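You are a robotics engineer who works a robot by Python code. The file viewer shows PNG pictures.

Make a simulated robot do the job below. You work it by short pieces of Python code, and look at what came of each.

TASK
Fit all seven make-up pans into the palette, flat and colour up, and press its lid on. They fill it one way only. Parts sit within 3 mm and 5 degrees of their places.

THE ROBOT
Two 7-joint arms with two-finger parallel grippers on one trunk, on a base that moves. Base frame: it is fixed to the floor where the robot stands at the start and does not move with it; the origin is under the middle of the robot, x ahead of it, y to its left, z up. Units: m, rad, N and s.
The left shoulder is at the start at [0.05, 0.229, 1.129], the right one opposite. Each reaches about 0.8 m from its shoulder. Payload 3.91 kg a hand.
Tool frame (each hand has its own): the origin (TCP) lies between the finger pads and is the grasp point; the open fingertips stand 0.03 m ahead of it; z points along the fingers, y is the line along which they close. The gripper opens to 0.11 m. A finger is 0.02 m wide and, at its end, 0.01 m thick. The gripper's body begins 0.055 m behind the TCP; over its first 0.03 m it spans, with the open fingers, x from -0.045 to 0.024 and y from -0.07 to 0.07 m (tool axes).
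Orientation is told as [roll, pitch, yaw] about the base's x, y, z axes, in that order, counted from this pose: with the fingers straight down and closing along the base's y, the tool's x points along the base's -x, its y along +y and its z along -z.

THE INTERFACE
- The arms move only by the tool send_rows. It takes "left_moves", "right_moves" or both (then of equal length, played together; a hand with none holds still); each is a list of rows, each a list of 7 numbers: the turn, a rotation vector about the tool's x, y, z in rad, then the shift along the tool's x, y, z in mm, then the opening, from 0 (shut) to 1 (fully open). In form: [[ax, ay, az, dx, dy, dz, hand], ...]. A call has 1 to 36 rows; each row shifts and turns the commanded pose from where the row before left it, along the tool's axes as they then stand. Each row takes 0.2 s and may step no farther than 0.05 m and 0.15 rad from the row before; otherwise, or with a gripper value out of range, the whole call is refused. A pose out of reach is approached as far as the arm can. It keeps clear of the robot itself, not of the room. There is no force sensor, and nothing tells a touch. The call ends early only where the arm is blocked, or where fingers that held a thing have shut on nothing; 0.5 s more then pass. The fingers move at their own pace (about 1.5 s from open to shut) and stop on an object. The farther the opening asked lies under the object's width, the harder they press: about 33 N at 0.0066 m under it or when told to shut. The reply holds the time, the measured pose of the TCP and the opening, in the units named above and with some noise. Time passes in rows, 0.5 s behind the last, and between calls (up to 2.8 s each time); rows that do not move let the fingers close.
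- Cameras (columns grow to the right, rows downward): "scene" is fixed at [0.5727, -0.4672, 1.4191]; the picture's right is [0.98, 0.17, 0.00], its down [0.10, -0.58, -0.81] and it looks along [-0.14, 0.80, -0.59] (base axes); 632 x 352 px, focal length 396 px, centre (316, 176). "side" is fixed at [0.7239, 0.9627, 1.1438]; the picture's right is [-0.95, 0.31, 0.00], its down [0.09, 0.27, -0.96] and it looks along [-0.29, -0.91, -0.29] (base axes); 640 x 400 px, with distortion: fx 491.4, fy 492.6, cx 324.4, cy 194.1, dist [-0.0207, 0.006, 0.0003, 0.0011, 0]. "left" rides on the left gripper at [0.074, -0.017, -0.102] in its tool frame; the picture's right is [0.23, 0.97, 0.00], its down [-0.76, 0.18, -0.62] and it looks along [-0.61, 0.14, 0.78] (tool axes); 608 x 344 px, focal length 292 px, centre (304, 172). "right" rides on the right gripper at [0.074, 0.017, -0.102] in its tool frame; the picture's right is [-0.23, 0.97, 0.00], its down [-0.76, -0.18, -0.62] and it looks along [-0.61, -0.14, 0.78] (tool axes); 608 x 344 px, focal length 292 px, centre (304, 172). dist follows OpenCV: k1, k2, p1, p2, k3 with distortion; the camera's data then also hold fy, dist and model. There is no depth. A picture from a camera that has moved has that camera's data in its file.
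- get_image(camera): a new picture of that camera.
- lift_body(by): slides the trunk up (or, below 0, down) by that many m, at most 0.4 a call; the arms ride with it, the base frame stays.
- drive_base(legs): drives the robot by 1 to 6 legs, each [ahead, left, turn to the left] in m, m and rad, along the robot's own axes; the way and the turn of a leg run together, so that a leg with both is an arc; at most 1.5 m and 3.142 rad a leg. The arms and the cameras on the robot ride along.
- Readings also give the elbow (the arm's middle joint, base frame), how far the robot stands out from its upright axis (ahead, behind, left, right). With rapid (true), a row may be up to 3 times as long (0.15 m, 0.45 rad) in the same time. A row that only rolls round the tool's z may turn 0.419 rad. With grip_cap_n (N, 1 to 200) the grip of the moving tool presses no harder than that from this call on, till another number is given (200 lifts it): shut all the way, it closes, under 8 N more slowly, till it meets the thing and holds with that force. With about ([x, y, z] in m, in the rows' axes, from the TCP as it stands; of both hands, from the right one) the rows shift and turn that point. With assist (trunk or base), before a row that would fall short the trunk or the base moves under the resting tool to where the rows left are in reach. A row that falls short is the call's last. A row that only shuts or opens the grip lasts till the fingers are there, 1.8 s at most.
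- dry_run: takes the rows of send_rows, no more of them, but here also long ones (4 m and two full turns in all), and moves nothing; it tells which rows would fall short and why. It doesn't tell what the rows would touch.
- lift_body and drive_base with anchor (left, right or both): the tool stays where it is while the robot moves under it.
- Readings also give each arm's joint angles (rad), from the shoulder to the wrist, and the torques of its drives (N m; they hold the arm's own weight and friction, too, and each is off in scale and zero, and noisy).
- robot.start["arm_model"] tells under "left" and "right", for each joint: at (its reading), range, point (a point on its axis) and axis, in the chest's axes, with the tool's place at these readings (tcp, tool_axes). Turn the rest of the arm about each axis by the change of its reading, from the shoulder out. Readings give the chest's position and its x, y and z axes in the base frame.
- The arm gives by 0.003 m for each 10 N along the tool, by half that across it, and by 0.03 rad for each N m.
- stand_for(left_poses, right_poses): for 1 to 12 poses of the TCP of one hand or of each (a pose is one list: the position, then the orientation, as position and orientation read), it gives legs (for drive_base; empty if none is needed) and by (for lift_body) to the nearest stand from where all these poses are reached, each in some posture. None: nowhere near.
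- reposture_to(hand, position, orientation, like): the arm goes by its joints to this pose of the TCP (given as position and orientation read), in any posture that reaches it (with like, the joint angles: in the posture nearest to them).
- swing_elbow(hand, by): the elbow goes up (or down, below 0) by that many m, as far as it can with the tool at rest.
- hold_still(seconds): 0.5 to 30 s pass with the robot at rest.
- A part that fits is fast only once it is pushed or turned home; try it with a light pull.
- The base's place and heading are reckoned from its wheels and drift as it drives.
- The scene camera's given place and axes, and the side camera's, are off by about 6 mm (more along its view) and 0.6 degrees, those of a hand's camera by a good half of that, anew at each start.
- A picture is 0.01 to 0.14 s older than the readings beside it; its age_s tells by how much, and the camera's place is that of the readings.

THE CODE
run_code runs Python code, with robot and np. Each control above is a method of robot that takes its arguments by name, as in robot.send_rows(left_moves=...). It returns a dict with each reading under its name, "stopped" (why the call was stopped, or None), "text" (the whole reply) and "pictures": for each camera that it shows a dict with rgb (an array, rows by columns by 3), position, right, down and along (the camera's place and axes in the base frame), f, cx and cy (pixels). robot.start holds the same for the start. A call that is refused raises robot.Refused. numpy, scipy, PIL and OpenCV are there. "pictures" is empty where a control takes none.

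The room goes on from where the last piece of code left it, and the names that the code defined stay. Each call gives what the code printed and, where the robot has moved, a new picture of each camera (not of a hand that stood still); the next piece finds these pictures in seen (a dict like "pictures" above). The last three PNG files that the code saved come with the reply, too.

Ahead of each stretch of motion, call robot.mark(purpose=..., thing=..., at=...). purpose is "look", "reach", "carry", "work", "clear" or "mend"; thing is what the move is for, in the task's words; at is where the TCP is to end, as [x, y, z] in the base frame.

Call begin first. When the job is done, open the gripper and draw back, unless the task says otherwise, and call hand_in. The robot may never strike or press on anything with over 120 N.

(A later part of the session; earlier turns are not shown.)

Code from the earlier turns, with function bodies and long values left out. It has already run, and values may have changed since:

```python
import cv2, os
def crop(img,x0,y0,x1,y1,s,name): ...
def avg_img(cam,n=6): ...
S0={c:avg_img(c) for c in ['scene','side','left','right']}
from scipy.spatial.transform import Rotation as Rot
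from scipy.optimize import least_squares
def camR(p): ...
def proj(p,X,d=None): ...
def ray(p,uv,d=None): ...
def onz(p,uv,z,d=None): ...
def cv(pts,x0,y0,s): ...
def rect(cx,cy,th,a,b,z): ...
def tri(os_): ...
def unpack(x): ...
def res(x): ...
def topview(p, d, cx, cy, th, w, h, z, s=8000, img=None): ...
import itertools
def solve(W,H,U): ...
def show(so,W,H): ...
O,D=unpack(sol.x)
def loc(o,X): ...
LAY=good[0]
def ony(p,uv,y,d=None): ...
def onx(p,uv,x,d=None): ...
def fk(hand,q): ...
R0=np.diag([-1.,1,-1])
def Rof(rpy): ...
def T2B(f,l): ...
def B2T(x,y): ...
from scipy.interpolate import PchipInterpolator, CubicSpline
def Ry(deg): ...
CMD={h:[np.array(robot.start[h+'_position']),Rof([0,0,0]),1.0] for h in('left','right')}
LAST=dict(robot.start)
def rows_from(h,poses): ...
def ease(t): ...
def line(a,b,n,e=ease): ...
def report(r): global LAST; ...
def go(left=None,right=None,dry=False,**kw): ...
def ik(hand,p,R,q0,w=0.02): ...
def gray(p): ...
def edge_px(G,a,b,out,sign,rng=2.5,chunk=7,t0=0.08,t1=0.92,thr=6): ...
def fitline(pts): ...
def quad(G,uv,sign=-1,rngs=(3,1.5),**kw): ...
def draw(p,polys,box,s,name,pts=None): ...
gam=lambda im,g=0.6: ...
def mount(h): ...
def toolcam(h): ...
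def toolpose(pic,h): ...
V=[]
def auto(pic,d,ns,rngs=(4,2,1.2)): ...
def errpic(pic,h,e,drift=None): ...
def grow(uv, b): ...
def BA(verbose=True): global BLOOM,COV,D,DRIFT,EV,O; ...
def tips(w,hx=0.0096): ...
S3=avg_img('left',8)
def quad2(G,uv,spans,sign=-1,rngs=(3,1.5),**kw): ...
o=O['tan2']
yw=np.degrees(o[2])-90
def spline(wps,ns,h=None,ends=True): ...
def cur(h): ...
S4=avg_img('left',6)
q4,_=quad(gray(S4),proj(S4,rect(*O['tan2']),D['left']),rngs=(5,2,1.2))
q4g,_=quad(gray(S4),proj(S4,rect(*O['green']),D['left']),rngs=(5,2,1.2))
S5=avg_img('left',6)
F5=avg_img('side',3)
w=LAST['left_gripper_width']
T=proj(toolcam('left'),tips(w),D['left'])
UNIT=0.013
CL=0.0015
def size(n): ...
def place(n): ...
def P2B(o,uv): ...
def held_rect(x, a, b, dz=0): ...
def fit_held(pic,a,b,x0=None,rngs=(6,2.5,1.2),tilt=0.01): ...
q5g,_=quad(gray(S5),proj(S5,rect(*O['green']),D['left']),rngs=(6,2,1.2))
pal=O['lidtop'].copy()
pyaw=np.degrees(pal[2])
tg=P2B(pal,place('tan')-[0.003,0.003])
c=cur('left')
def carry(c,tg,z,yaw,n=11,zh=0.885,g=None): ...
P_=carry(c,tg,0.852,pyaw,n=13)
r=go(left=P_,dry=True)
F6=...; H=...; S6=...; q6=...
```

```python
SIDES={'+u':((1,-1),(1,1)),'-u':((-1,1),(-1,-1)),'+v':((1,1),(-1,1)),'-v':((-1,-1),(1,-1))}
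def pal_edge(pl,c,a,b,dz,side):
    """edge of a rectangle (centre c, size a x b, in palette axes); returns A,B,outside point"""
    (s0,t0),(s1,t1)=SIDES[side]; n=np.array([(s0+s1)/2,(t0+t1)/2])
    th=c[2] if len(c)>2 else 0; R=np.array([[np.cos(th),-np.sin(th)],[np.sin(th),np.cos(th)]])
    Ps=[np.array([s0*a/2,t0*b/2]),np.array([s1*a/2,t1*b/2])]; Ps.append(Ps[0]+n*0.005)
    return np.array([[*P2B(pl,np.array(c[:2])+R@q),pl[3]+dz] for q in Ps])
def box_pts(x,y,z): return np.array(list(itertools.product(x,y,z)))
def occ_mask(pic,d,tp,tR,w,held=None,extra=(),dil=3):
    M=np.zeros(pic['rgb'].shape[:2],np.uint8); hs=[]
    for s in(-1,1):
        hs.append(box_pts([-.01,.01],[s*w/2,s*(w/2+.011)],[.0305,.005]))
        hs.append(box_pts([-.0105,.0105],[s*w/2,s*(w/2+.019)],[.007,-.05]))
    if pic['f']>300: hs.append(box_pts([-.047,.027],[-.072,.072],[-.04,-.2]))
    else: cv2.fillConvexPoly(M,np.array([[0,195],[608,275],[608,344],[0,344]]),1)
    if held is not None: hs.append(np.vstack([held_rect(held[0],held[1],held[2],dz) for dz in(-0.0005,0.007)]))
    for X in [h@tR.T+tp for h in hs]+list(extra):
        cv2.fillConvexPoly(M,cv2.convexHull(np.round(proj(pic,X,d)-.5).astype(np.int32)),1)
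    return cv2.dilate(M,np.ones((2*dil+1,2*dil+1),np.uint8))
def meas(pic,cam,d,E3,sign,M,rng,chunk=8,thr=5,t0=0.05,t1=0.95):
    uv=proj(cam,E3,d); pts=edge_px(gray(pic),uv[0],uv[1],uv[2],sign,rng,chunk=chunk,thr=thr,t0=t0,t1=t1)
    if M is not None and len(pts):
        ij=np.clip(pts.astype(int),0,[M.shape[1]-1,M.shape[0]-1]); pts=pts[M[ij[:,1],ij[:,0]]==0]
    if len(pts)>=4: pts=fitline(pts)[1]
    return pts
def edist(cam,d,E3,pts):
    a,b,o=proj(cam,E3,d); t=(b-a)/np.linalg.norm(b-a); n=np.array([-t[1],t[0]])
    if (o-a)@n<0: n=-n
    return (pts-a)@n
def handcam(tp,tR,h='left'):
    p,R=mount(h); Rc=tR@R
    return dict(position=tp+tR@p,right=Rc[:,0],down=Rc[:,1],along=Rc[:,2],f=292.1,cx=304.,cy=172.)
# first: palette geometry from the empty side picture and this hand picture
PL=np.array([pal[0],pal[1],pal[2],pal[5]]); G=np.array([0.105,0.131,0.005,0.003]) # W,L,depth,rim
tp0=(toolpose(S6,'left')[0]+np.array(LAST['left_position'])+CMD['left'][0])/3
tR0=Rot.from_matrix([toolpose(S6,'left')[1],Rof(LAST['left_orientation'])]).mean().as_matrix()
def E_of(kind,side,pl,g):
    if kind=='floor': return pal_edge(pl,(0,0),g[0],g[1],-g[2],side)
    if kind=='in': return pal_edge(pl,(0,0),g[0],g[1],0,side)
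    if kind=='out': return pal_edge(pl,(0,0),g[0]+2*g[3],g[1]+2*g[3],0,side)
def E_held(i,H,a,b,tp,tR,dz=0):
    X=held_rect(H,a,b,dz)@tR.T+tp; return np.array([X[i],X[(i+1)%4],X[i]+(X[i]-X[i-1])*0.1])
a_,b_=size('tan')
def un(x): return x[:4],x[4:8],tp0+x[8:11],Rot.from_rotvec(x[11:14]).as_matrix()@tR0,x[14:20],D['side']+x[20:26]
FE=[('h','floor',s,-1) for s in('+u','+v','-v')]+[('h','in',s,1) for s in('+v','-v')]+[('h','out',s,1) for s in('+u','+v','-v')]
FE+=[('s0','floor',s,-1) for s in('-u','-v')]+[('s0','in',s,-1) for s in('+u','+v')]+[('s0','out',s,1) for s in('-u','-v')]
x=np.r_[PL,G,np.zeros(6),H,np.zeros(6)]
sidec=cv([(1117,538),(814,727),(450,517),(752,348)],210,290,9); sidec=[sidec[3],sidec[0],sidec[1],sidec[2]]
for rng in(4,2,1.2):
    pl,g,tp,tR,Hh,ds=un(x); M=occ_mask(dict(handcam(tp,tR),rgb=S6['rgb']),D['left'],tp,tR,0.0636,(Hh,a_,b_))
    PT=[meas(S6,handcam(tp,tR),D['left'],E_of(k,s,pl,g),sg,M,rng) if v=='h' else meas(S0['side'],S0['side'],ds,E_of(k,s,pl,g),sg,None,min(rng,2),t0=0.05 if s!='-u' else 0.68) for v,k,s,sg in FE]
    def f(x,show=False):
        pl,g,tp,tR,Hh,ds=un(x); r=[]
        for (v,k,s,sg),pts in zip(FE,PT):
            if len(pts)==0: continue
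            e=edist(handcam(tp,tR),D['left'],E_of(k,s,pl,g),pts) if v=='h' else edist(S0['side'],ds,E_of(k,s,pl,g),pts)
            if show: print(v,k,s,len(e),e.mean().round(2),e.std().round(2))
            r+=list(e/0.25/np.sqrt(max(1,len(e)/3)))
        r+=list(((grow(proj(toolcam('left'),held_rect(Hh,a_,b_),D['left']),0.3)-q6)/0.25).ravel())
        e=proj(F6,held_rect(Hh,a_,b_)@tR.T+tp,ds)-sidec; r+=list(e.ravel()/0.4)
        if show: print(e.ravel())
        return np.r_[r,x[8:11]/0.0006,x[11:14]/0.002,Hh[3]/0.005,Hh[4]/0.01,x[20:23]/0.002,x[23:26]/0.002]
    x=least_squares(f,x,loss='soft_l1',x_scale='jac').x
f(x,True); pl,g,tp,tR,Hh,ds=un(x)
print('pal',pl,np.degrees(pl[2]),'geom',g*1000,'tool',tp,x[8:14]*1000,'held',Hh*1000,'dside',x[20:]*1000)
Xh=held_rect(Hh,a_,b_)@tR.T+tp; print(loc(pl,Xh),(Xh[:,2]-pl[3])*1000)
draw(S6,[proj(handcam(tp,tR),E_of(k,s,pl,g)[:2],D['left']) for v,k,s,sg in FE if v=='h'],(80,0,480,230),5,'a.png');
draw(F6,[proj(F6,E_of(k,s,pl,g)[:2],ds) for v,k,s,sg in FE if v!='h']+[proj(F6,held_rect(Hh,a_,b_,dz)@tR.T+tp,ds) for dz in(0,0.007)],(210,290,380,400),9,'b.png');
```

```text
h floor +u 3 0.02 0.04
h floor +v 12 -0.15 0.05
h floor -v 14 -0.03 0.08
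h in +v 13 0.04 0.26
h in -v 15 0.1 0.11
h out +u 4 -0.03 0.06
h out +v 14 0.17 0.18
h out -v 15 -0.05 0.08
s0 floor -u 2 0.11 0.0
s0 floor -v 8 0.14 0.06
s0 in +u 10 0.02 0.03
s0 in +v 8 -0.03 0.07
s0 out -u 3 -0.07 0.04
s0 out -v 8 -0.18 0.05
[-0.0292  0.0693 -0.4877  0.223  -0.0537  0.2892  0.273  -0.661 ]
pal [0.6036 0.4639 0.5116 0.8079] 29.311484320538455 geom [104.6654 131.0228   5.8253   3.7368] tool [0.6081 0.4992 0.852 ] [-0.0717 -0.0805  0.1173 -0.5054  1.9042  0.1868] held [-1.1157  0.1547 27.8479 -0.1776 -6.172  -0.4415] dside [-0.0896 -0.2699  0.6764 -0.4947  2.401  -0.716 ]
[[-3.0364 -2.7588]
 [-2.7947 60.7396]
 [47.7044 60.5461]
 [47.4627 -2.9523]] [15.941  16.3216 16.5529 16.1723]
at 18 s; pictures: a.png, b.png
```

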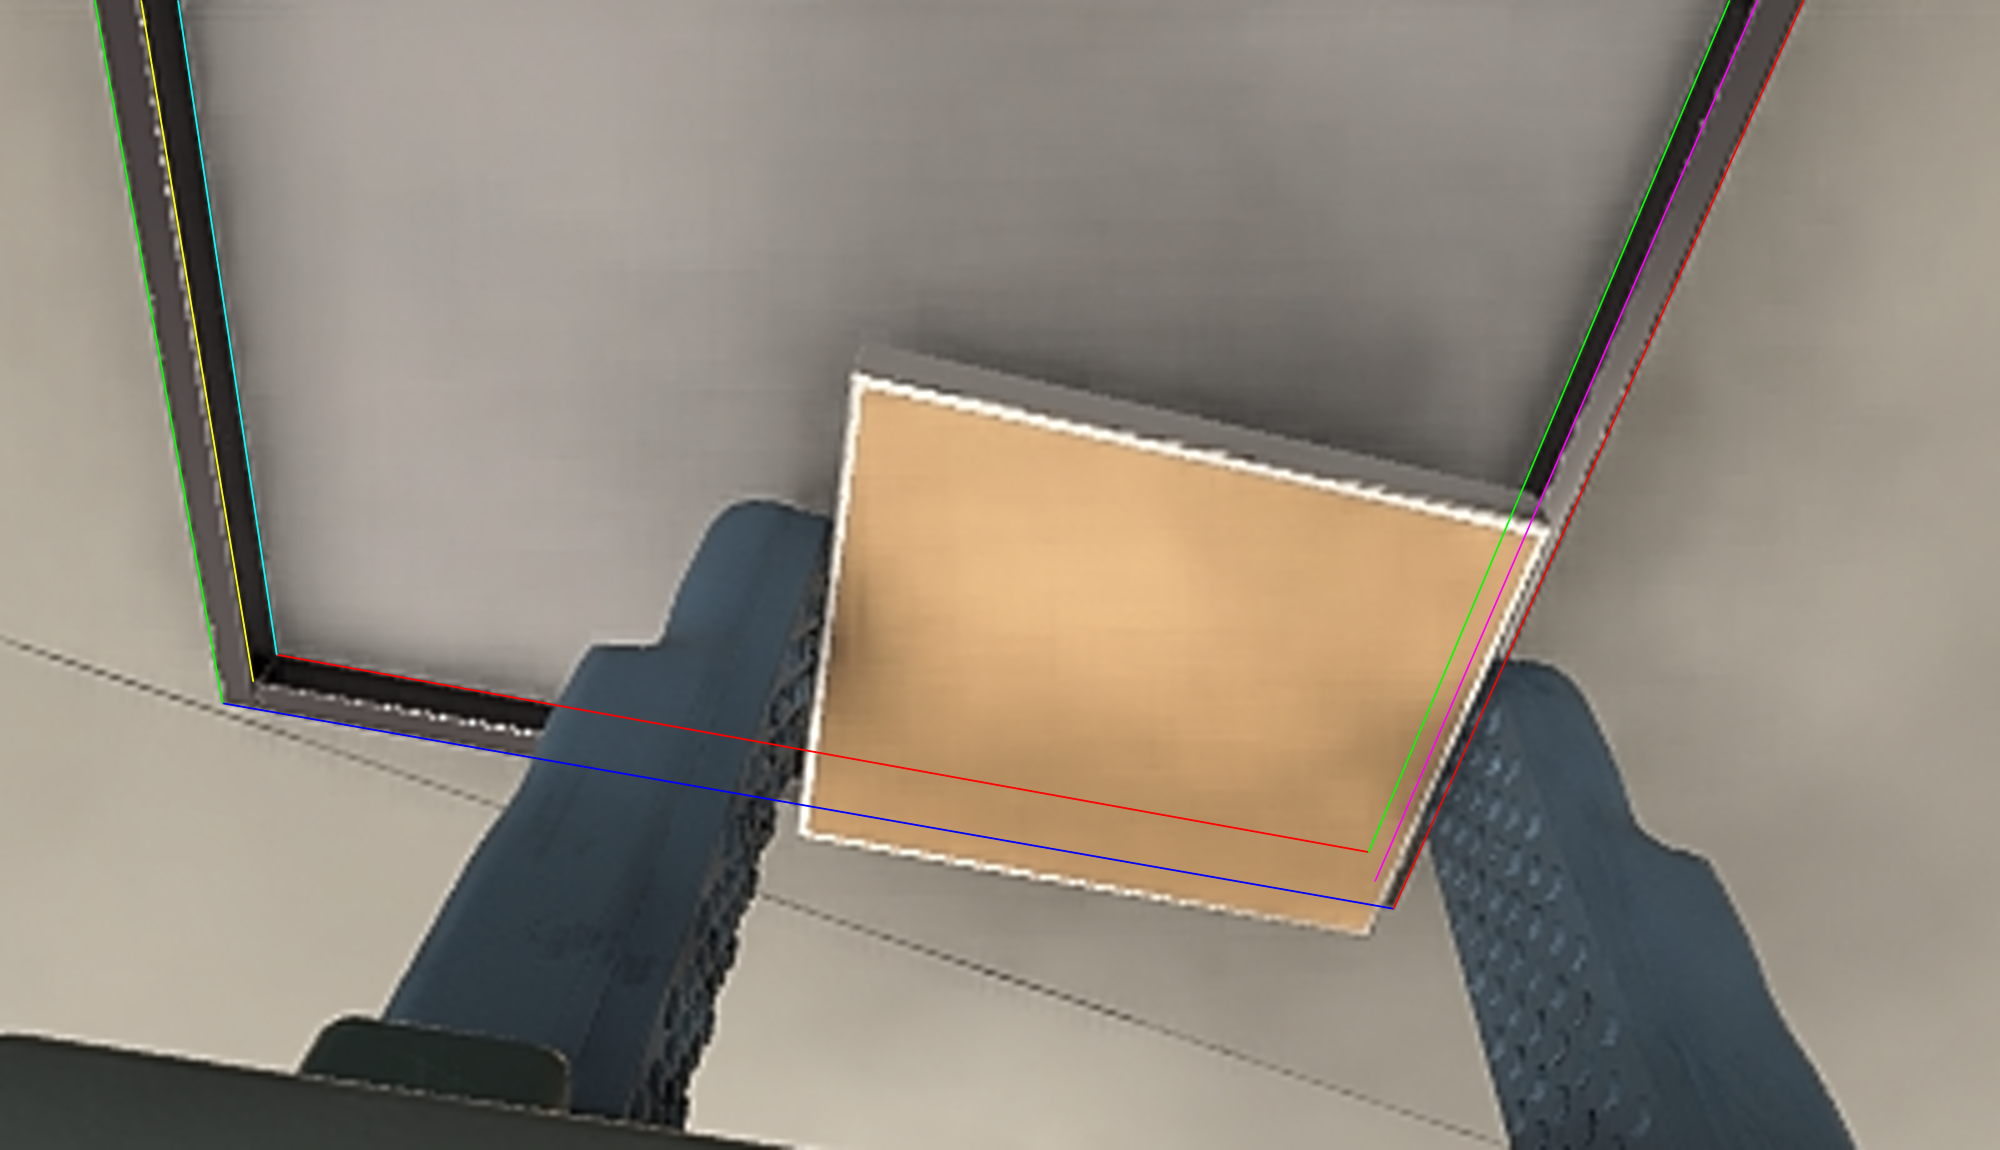

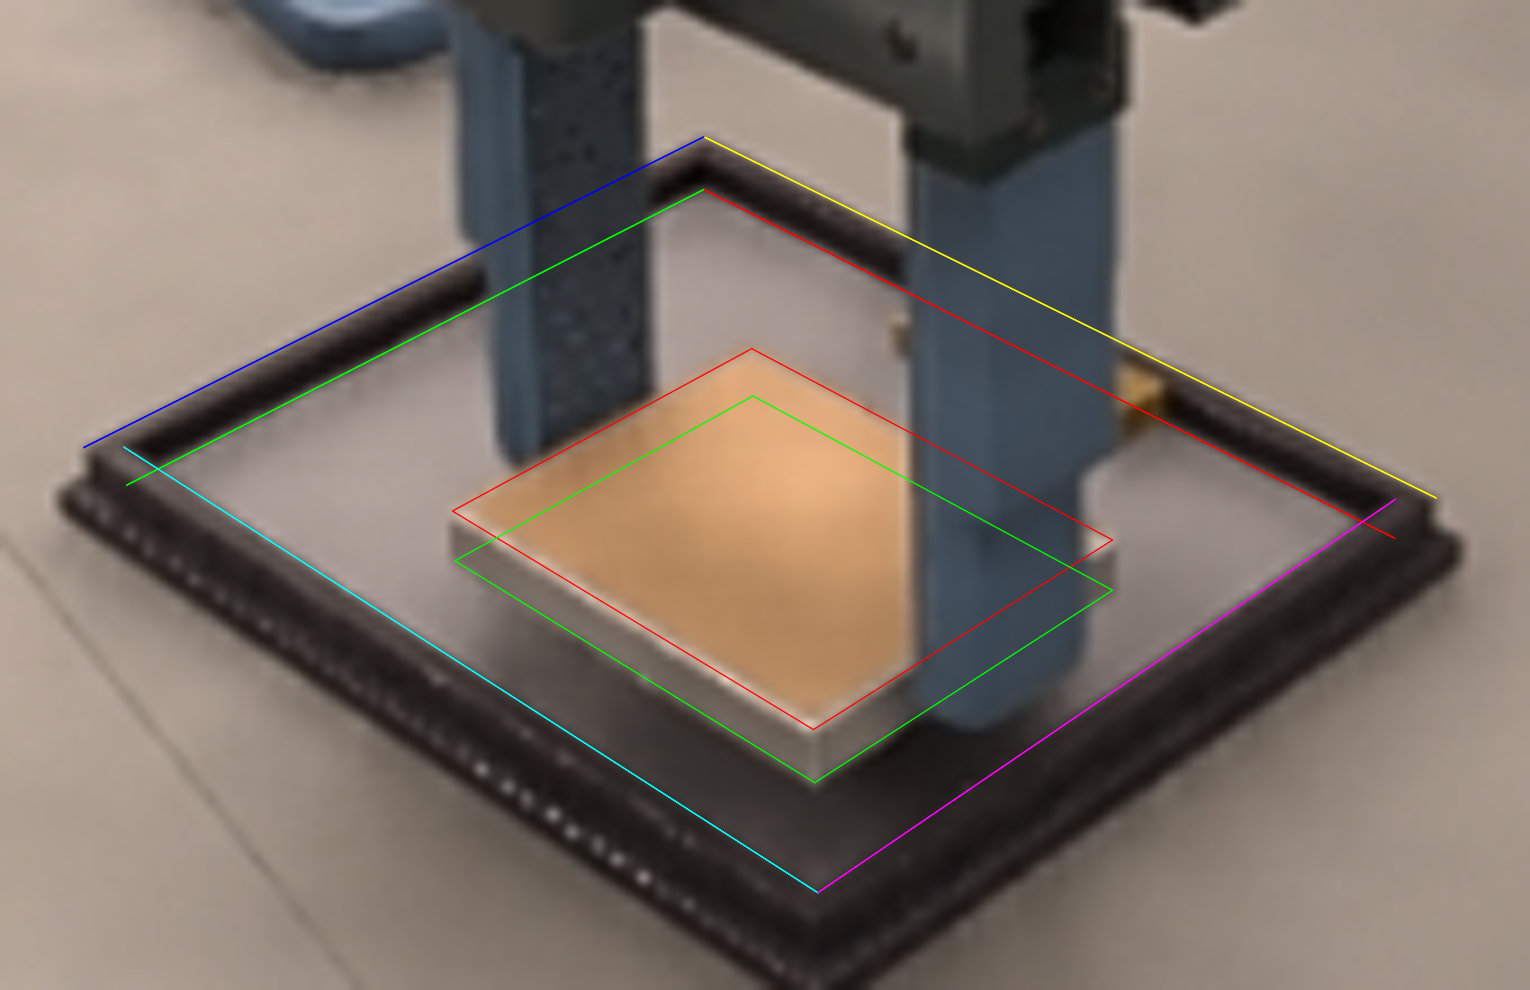

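```python
PL=pl.copy(); G=np.r_[g,0.0062,0.0088]; D['side']=ds.copy(); H=Hh.copy(); PH=0.0073
PLACED={}
def E_of(kind,side,pl,g):
    if kind=='floor': return pal_edge(pl,(0,0),g[0],g[1],-g[2],side)
    if kind=='in': return pal_edge(pl,(0,0),g[0],g[1],0,side)
    if kind=='out': return pal_edge(pl,(0,0),g[0]+2*g[3],g[1]+2*g[3],0,side)
    if kind=='ledge': return pal_edge(pl,(0,0),g[0]+2*g[4],g[1]+2*g[4],-g[2],side)
    if kind=='base': return pal_edge(pl,(0,0),g[0]+2*g[4],g[1]+2*g[4],-g[5],side)
    if kind=='gold': return pal_edge(pl,(-0.0457,0.0065),0.0130,0.0385,0,side)
def pbox(pl,c,a,b,z0,z1): return np.vstack([pal_edge(pl,c,a,b,z,s)[:2] for z in(z0,z1) for s in('+u','-u')])
def snap(h='left',n=6):
    S=avg_img(h,n); F=avg_img('side',3)
    tp=(toolpose(S,h)[0]+np.array(LAST[h+'_position']))/2
    tR=Rot.from_matrix([toolpose(S,h)[1],Rof(LAST[h+'_orientation'])]).mean().as_matrix()
    return dict(S=S,F=F,tp=tp,tR=tR,w=LAST[h+'_gripper_width'],cmd=[CMD[h][0].copy(),CMD[h][1].copy()])
def locate(sn,held=None,ab=None,verbose=True,box=(60,0,560,240),free=0.001):
    global PL,H
    S,F,tp0,tR0,w=sn['S'],sn['F'],sn['tp'],sn['tR'],sn['w']; pn=list(PLACED)
    if held:
        a_,b_=ab or size(held); H,q=fit_held(S,a_,b_,H,rngs=(3,1.2))
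    def un(x): return x[:4],tp0+x[4:7],Rot.from_rotvec(x[7:10]).as_matrix()@tR0,x[10:16],{n:x[16+3*i:19+3*i] for i,n in enumerate(pn)}
    x=np.r_[PL,np.zeros(6),H,np.concatenate([PLACED[n] for n in pn]) if pn else []]; xi=x.copy()
    def EE(k,s,st):
        pl,tp,tR,Hh,pp=st
        if k=='held': return E_held(s,Hh,a_,b_,tp,tR)
        if k in pp: return pal_edge(pl,pp[k],*size(k),PH-G[2],s)
        return E_of(k,s,pl,G)
    for rng in(4,2.2,1.2):
        st=un(x); pl,tp,tR,Hh,pp=st; FE=[]
        for v,pic,cam,d in(('h',S,dict(handcam(tp,tR),rgb=S['rgb']),D['left']),('s',F,F,D['side'])):
            hd=(Hh,a_,b_) if held else None
            M0=occ_mask(cam,d,tp,tR,w,hd)
            ex=[pbox(pl,pp[n],*size(n),-G[2],0.002) for n in pn]+[pbox(pl,(-0.0457,0.0065),0.013,0.039,-G[2],0)]
            M1=occ_mask(cam,d,tp,tR,w,hd,ex)
            cu,cv_=loc(pl,cam['position'])[0]/1000; hz=cam['position'][2]-pl[3]; rr=rng if v=='h' else min(rng,2)
            def add(k,s,sg,M,bias=0,r=rr,**kw):
                pts=meas(pic,cam,d,EE(k,s,st),sg,M,r,**kw)
                if len(pts)>=2: FE.append((v,k,s,pts,bias))
            for s,ins in(('+u',G[0]/2-cu),('-u',G[0]/2+cu),('+v',G[1]/2-cv_),('-v',G[1]/2+cv_)):
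                t=ins/hz
                if t>0.12: add('floor',s,-1,M1)
                if t<-0.03: add('in',s,-1,M1)
                if t>0.45: add('out',s,1,M1)
                elif 0<t<0.3: add('ledge',s,1,M1)
                elif t<-0.08: add('base',s,1,M1)
            if v=='h':
                for n in pn:
                    for s in SIDES: add(n,s,-1,M0,0.3,r=min(rng,3),thr=8)
            elif held:
                Mf=occ_mask(cam,d,tp,tR,w,None,dil=2)
                for i in range(4):
                    E=EE('held',i,st)
                    if (E[2]-E[0])@(F['position']-E[0])>0: add('held',i,-1,Mf,0.45,chunk=5)
        def f(x,show=False):
            st=un(x); pl,tp,tR,Hh,pp=st; r=[]; hc=handcam(tp,tR); out=[]
            for v,k,s,pts,bias in FE:
                e=(edist(hc,D['left'],EE(k,s,st),pts) if v=='h' else edist(F,D['side'],EE(k,s,st),pts))-bias-BIAS.get((v,k,s),0)
                out.append(f'{v}:{k}{s}({len(e)}) {e.mean():.2f}')
                r+=list(e/(0.5 if(v=='h' and k in('ledge','base')) else 0.25)/np.sqrt(max(1,len(e)/3)))
            if show: print('; '.join(out))
            if held: r+=list(((grow(proj(toolcam('left'),held_rect(Hh,a_,b_),D['left']),0.3)-q)/0.25).ravel())
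            return np.r_[r,(x[:4]-xi[:4])/[0.002,0.002,0.02,0.00005],x[4:7]/0.001,x[7:10]/0.002,Hh[3]/0.005,Hh[4]/0.02,(x[10:16]-xi[10:16])/0.05,(x[16:]-xi[16:])/np.tile([free,free,0.02],len(pn))]
        x=least_squares(f,x,loss='soft_l1',x_scale='jac',max_nfev=12).x
    f(x,verbose); st=un(x); pl,tp,tR,Hh,pp=st
    print('palette moved',((pl-PL)*1000).round(2),'tool-reading',(x[4:10]*1000).round(1),'tool-cmd',((tp-sn['cmd'][0])*1000).round(2))
    PL=pl.copy()
    for n in pn:
        PLACED[n]=pp[n].copy(); a,b=size(n); c=pp[n]
        print(f'  {n}: u {1e3*(c[0]-a/2):.2f}..{1e3*(c[0]+a/2):.2f} v {1e3*(c[1]-b/2):.2f}..{1e3*(c[1]+b/2):.2f} turn {np.degrees(c[2]):.2f} off',((c[:2]-place(n))*1000).round(2))
    T=tips(w)@tR.T+tp; print('tips over rim',((T[:,2]-pl[3])*1000).round(2))
    out=dict(tp=tp,tR=tR,tipz=(T[:,2]-pl[3]).mean())
    if held:
        Xh=held_rect(Hh,a_,b_)@tR.T+tp; L=loc(pl,Xh); e=L[2]-L[1]; th=np.degrees(np.arctan2(e[1],e[0])); th=(th+45)%90-45; H=Hh.copy()
        out.update(uv=L.mean(0)/1000,th=th,top=(Xh[:,2]-pl[3]).mean()); Ls=np.sort(L,0)
        print(f'HELD u {Ls[:2,0].mean():.2f}..{Ls[2:,0].mean():.2f} v {Ls[:2,1].mean():.2f}..{Ls[2:,1].mean():.2f} turn {th:.2f} off',(L.mean(0)-place(held)*1000).round(2),'bottom over floor',((Xh[:,2]-pl[3]-PH+G[2])*1000).round(2),'H',(Hh*1000).round(1))
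    hc=handcam(tp,tR)
    draw(S,[],box,4,'a.png',pts=[p for v,k,s,pts,b in FE if v=='h' for p in pts])
    draw(F,[],(210,290,380,400),7,'b.png',pts=[p for v,k,s,pts,b in FE if v=='s' for p in pts])
    return out
BIAS={}
for s in('+u','+v'):
    E=E_of('base',s,PL,G); BIAS[('s','base',s)]=edist(S0['side'],D['side'],E,meas(S0['side'],S0['side'],D['side'],E,1,None,2.5)).mean()
print(BIAS)
def nudge(du,dv,dz,dyaw=0,n=3,h='left',g=None,lead=True):
    c=cur(h); d=P2B([0,0,PL[2]],[du/1000,dv/1000]); out=[]
    for i in range(1,n+1):
        s=ease(min(1,i/(n-1))) if lead and n>1 else ease(i/n); sz=ease(i/n)
        out.append([c[0]+[d[0]*s,d[1]*s,dz/1000*sz],Rot.from_rotvec([0,0,np.radians(dyaw)*s]).as_matrix()@CMD[h][1],c[2] if g is None else g])
    return out
robot.mark(purpose="carry",thing="tan make-up pan",at=[*P2B(PL,place('tan')).tolist(),0.84])
go(left=nudge(3.9,4.0,-12.3,0.2,n=4))
sn=snap(); R_=locate(sn,'tan')
```

```text
{('s', 'base', '+u'): np.float64(0.9424512222409144), ('s', 'base', '+v'): np.float64(0.9019944489700429)}
t 19.0 stopped None chest [0.0986, 0.0003, 1.1281] base [0.1009, -0.0021, 0.002]
  left [0.6093, 0.505, 0.84] [-0.002, 0.001, 0.516] w 0.0636 err mm [0.2 0.8 0.3] mrad [-2. -0.  4.] 
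    q [1.183, 1.044, -1.262, 1.072, 1.419, -1.456, 0.522] tq [17.44, 2.25, 4.75, 1.02, 0.28, -0.03, -0.05] elbow [0.3106, 0.4905, 1.0694]
  right [0.38, -0.2704, 1.0189] [0.001, -0.002, 0.781] w 0.0782 err mm [ 0.  -0.4 -1.1] mrad [ 2. -1. -4.] 
    q [1.616, 1.344, -1.255, 2.443, -1.283, 1.787, -2.791] tq [6.67, -0.29, 4.3, -1.39, 0.06, 0.01, 0.0] elbow [0.2366, -0.5247, 1.1377]
held mm [-1.09  0.17 27.83] deg [ 0.11 -0.41  0.01] res px [-0.09  0.06  0.09 -0.04 -0.11  0.08  0.11 -0.1 ]
h:floor+u(5) 0.07; h:out+u(5) -0.03; h:floor+v(12) -0.04; h:floor-v(14) 0.02; h:out-v(15) -0.04; s:in+u(4) 0.00; s:base+u(10) 0.00; s:floor-u(2) 0.26; s:out-u(2) -0.01; s:in+v(3) 0.03; s:base+v(8) 0.03; s:floor-v(4) 0.18; s:out-v(4) -0.13; s:held1(2) -0.08; s:held2(8) 0.10
palette moved [0.07 0.13 0.37 0.  ] tool-reading [ 1.1 -0.3  0.4 -0.7  2.8 -0.5] tool-cmd [ 0.74 -0.23  0.98]
tips over rim [2.88 2.78 2.76 2.67]
HELD u 0.77..51.27 v 0.18..63.68 turn 0.18 off [ 0.02 -0.57] bottom over floor [3.27 3.13 3.29 3.44] H [-1.2  0.2 28.   0.5 -8.2 -0.1]
at 19 s; pictures: scene, left, side, a.png, b.png
```

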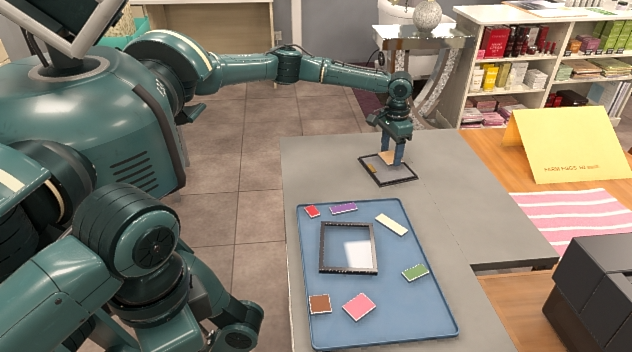

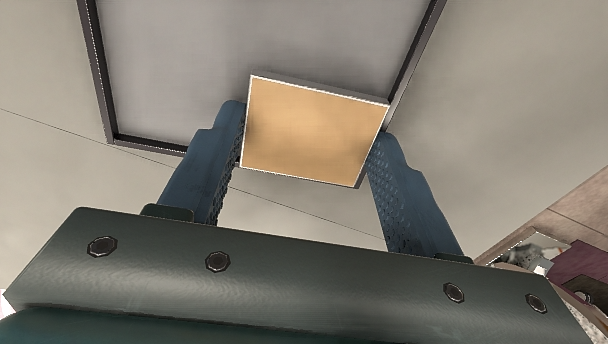

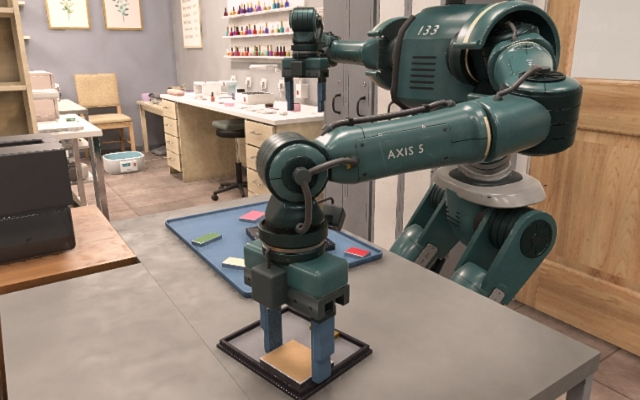

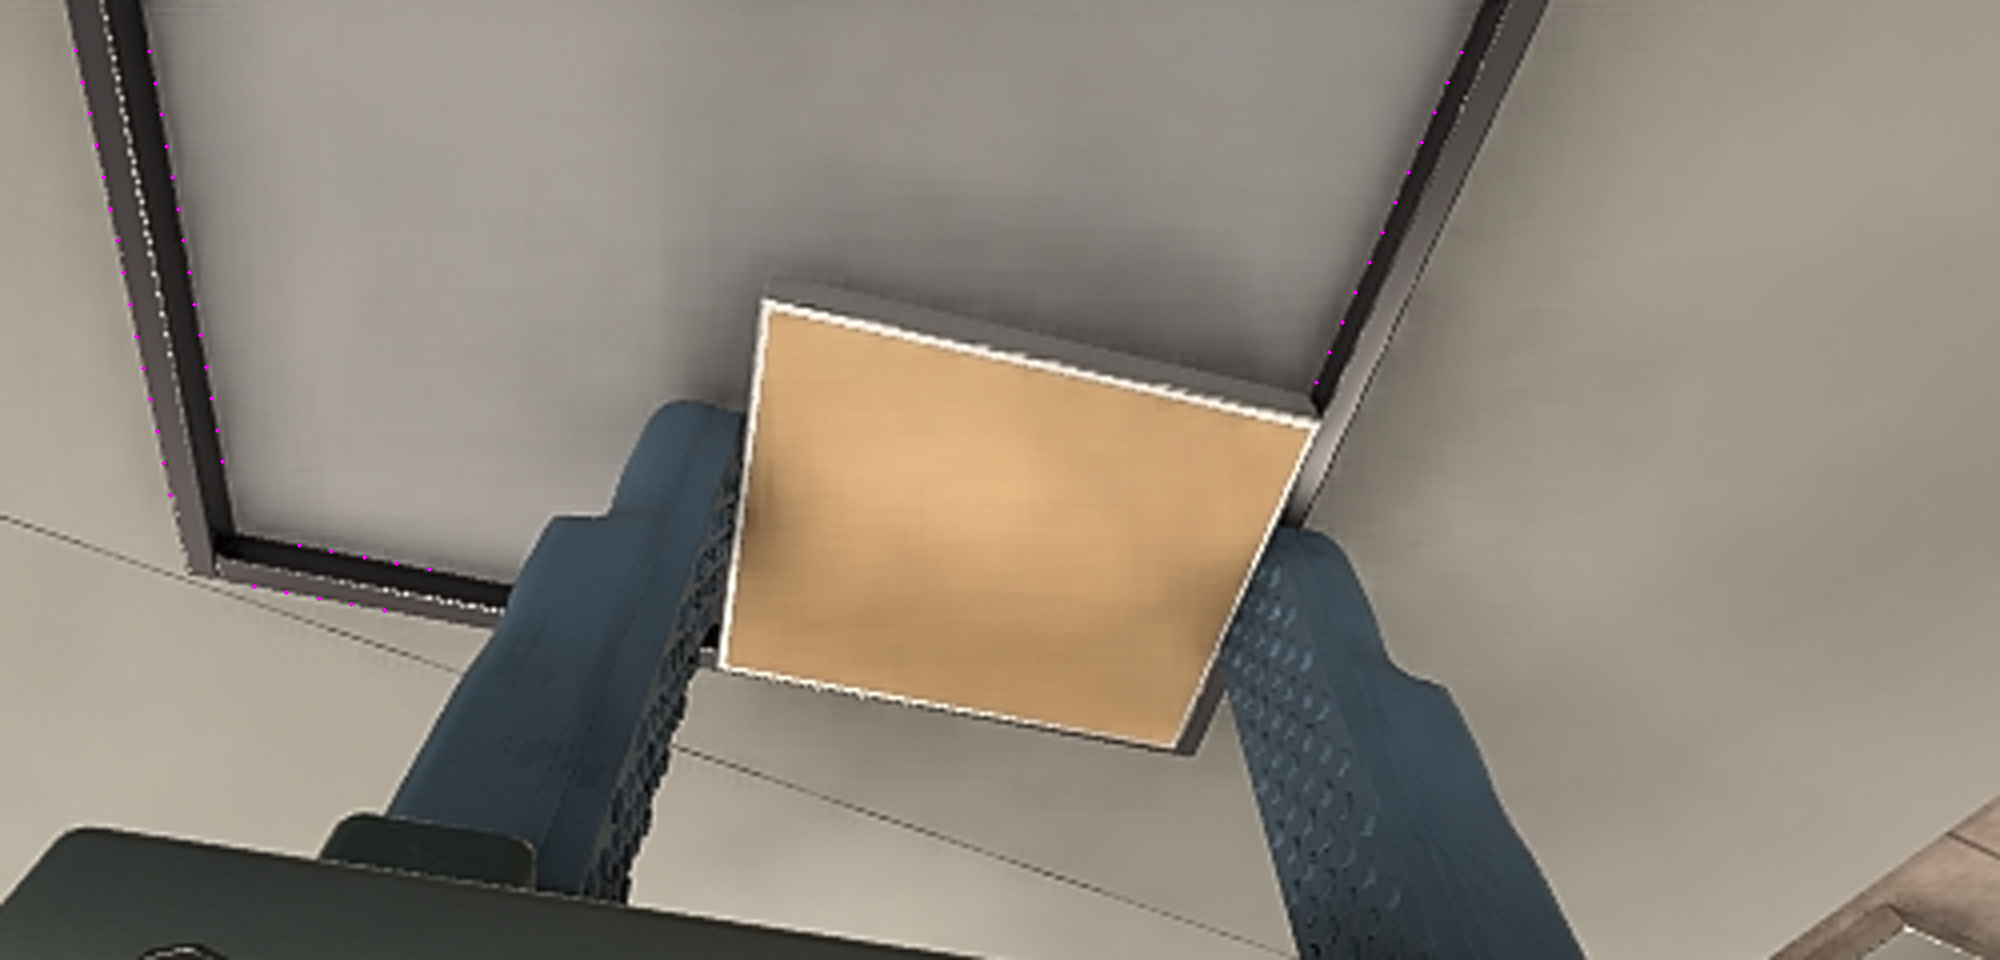

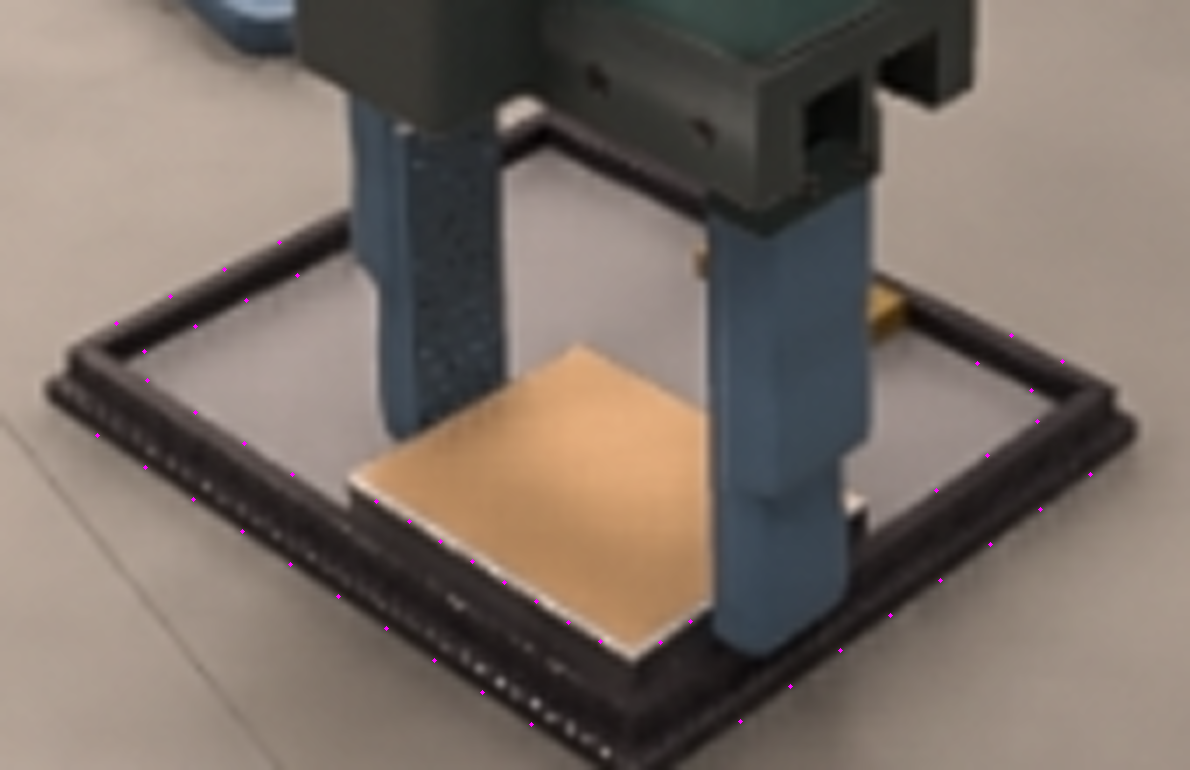

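```python
go(left=nudge(0.7,1.4,-1.9,-0.1,n=2))
sn=snap(); R_=locate(sn,'tan')
```

```text
t 19.6 stopped None chest [0.0983, -0.0001, 1.1281] base [0.1009, -0.0022, 0.002]
  left [0.6092, 0.505, 0.8399] [-0.001, 0.001, 0.516] w 0.0636 err mm [ 0.2 -0.7  2.1] mrad [-1.  0.  6.] 
    q [1.183, 1.044, -1.262, 1.07, 1.419, -1.454, 0.52] tq [13.69, 2.05, 3.96, 0.09, -0.08, 0.48, -0.06] elbow [0.3106, 0.4905, 1.0694]
  right [0.3797, -0.2708, 1.0188] [0.001, -0.004, 0.781] w 0.0782 err mm [-0.3 -0.8 -1.2] mrad [ 4. -2. -4.] 
    q [1.616, 1.344, -1.255, 2.443, -1.285, 1.785, -2.791] tq [6.31, -0.13, 4.16, -1.59, 0.02, -0.05, 0.01] elbow [0.2366, -0.5247, 1.1377]
held mm [-1.1   0.16 27.83] deg [ 0.08 -0.42  0.01] res px [-0.07  0.07  0.09 -0.04 -0.09  0.05  0.08 -0.09]
h:floor+u(5) 0.05; h:out+u(5) -0.00; h:floor+v(12) -0.04; h:floor-v(15) 0.02; h:out-v(14) -0.04; s:in+u(4) -0.00; s:base+u(10) 0.00; s:floor-u(2) 0.26; s:out-u(2) -0.02; s:in+v(3) 0.05; s:base+v(8) 0.02; s:floor-v(4) 0.19; s:out-v(4) -0.12; s:held1(2) -0.07; s:held2(8) 0.10
palette moved [-0.01  0.01  0.32  0.  ] tool-reading [ 1.1 -0.4  0.4 -0.6  2.5 -0.7] tool-cmd [ 0.77 -1.89  2.76]
tips over rim [2.72 2.64 2.66 2.58]
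HELD u 0.71..51.21 v 0.11..63.61 turn 0.12 off [-0.04 -0.64] bottom over floor [3.09 3.02 3.24 3.3 ] H [-1.2  0.2 28.   0.1 -8.4 -0. ]
at 20 s; pictures: scene, side, a.png, b.png
```

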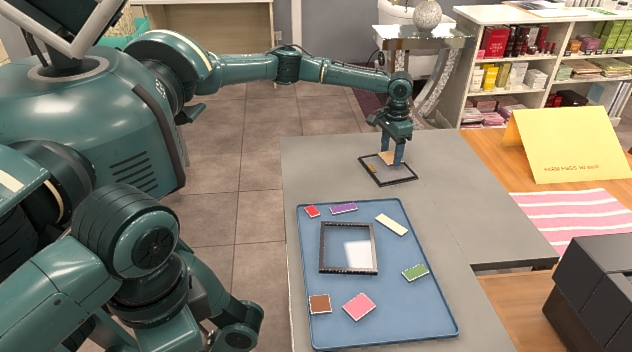

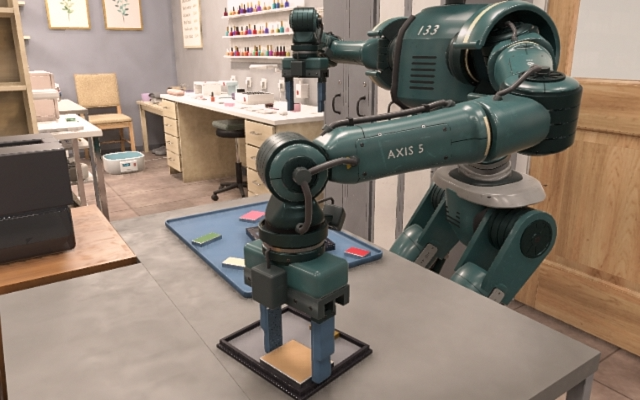

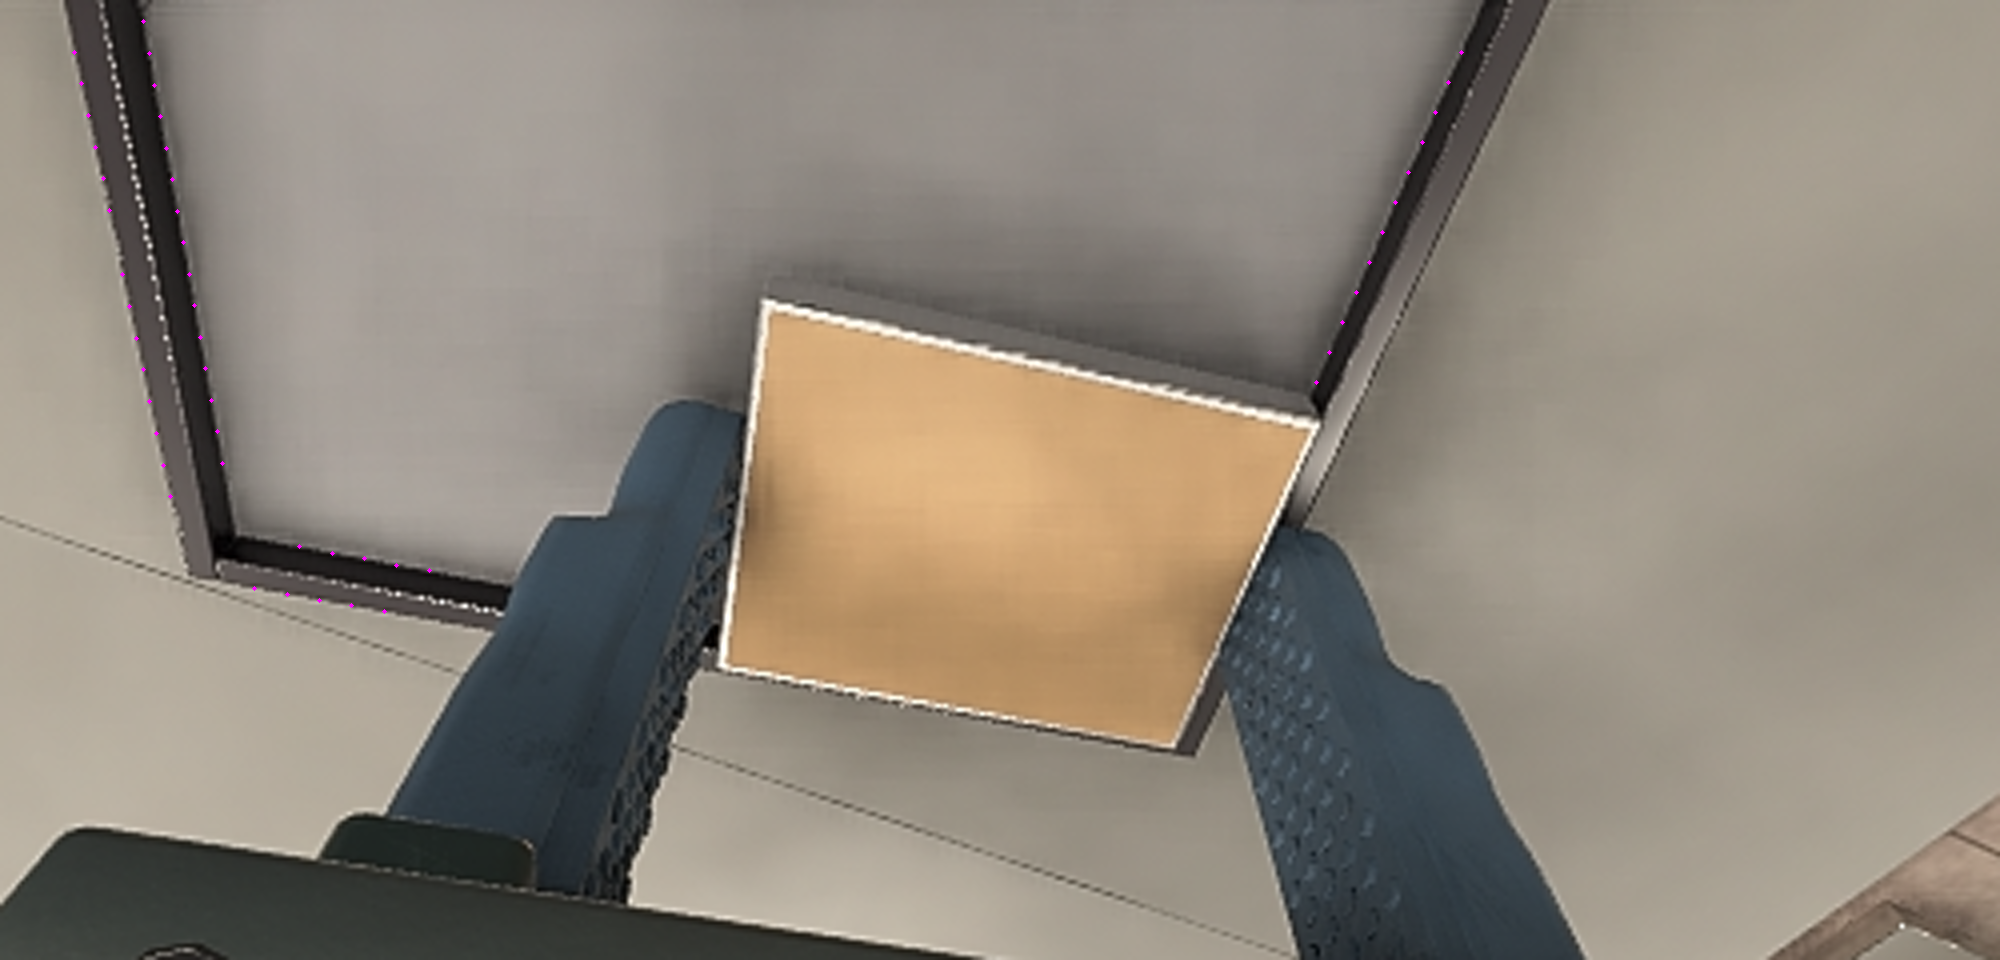

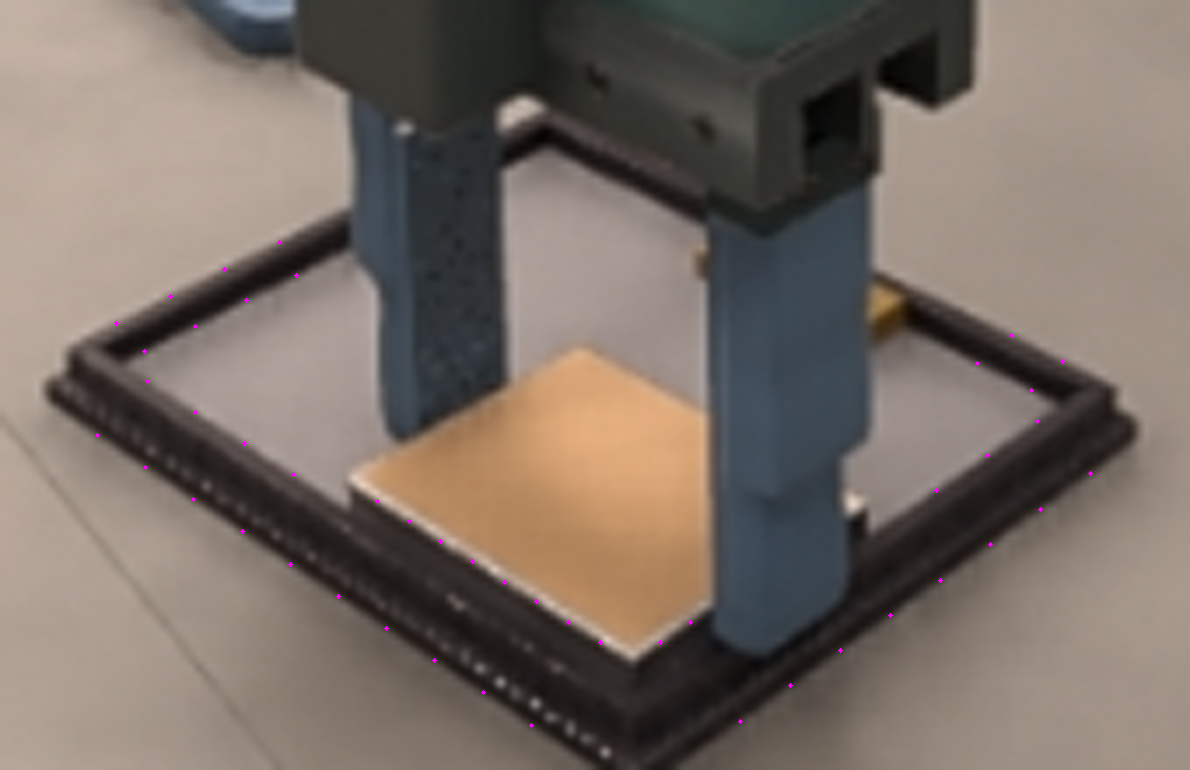

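```python
def release(h='left',extra=0.007):
    p,R,g=CMD[h]; return [[p,R,(LAST[h+'_gripper_width']+extra)/0.11]]
robot.mark(purpose="clear",thing="tan make-up pan",at=(CMD['left'][0]+[0,0,0.0025]).tolist())
P_=nudge(-0.1,-0.2,2.5,0,n=2); P_+=[P_[-1],[P_[-1][0],P_[-1][1],0.0706/0.11]]
go(left=P_)
PLACED['tan']=np.r_[place('tan')+[0.0003,0.0003],0]
sn=snap(); R_=locate(sn,None,free=0.003)
```

```text
t 20.7 stopped None chest [0.0985, 0.0001, 1.128] base [0.1009, -0.0021, 0.002]
  left [0.6101, 0.5056, 0.8405] [0.002, 0.003, 0.507] w 0.0706 err mm [1.1 0.1 0.2] mrad [ 0.  4. -3.] 
    q [1.185, 1.038, -1.262, 1.063, 1.417, -1.457, 0.51] tq [16.33, 3.1, 4.7, 0.32, -0.06, 0.08, -0.12] elbow [0.314, 0.4846, 1.0712]
  right [0.3799, -0.2706, 1.0189] [0.001, -0.004, 0.781] w 0.0782 err mm [-0.1 -0.6 -1.1] mrad [ 4. -2. -4.] 
    q [1.616, 1.344, -1.255, 2.442, -1.283, 1.787, -2.791] tq [7.05, -0.55, 4.3, -1.44, 0.06, 0.04, 0.01] elbow [0.2366, -0.5247, 1.1377]
h:floor+u(3) 0.04; h:out+u(8) -0.05; h:floor+v(12) -0.06; h:floor-v(14) 0.00; h:out-v(15) -0.05; h:tan+u(12) 0.16; h:tan-u(15) 0.17; h:tan+v(9) 0.06; h:tan-v(10) 0.06; s:in+u(4) 0.02; s:base+u(10) 0.03; s:floor-u(2) 0.19; s:out-u(2) -0.05; s:in+v(2) 0.00; s:base+v(6) 0.03; s:floor-v(4) 0.24; s:out-v(4) -0.12
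palette moved [-0.09 -0.04  0.24  0.  ] tool-reading [ 0.6 -0.5  0.1 -2.7  2.4 -0.2] tool-cmd [ 1.65 -1.12  0.11]
  tan: u 1.30..51.80 v 0.54..64.04 turn -0.10 off [ 0.55 -0.21]
tips over rim [2.55 2.42 2.56 2.43]
at 21 s; pictures: scene, left, side, a.png, b.png
```

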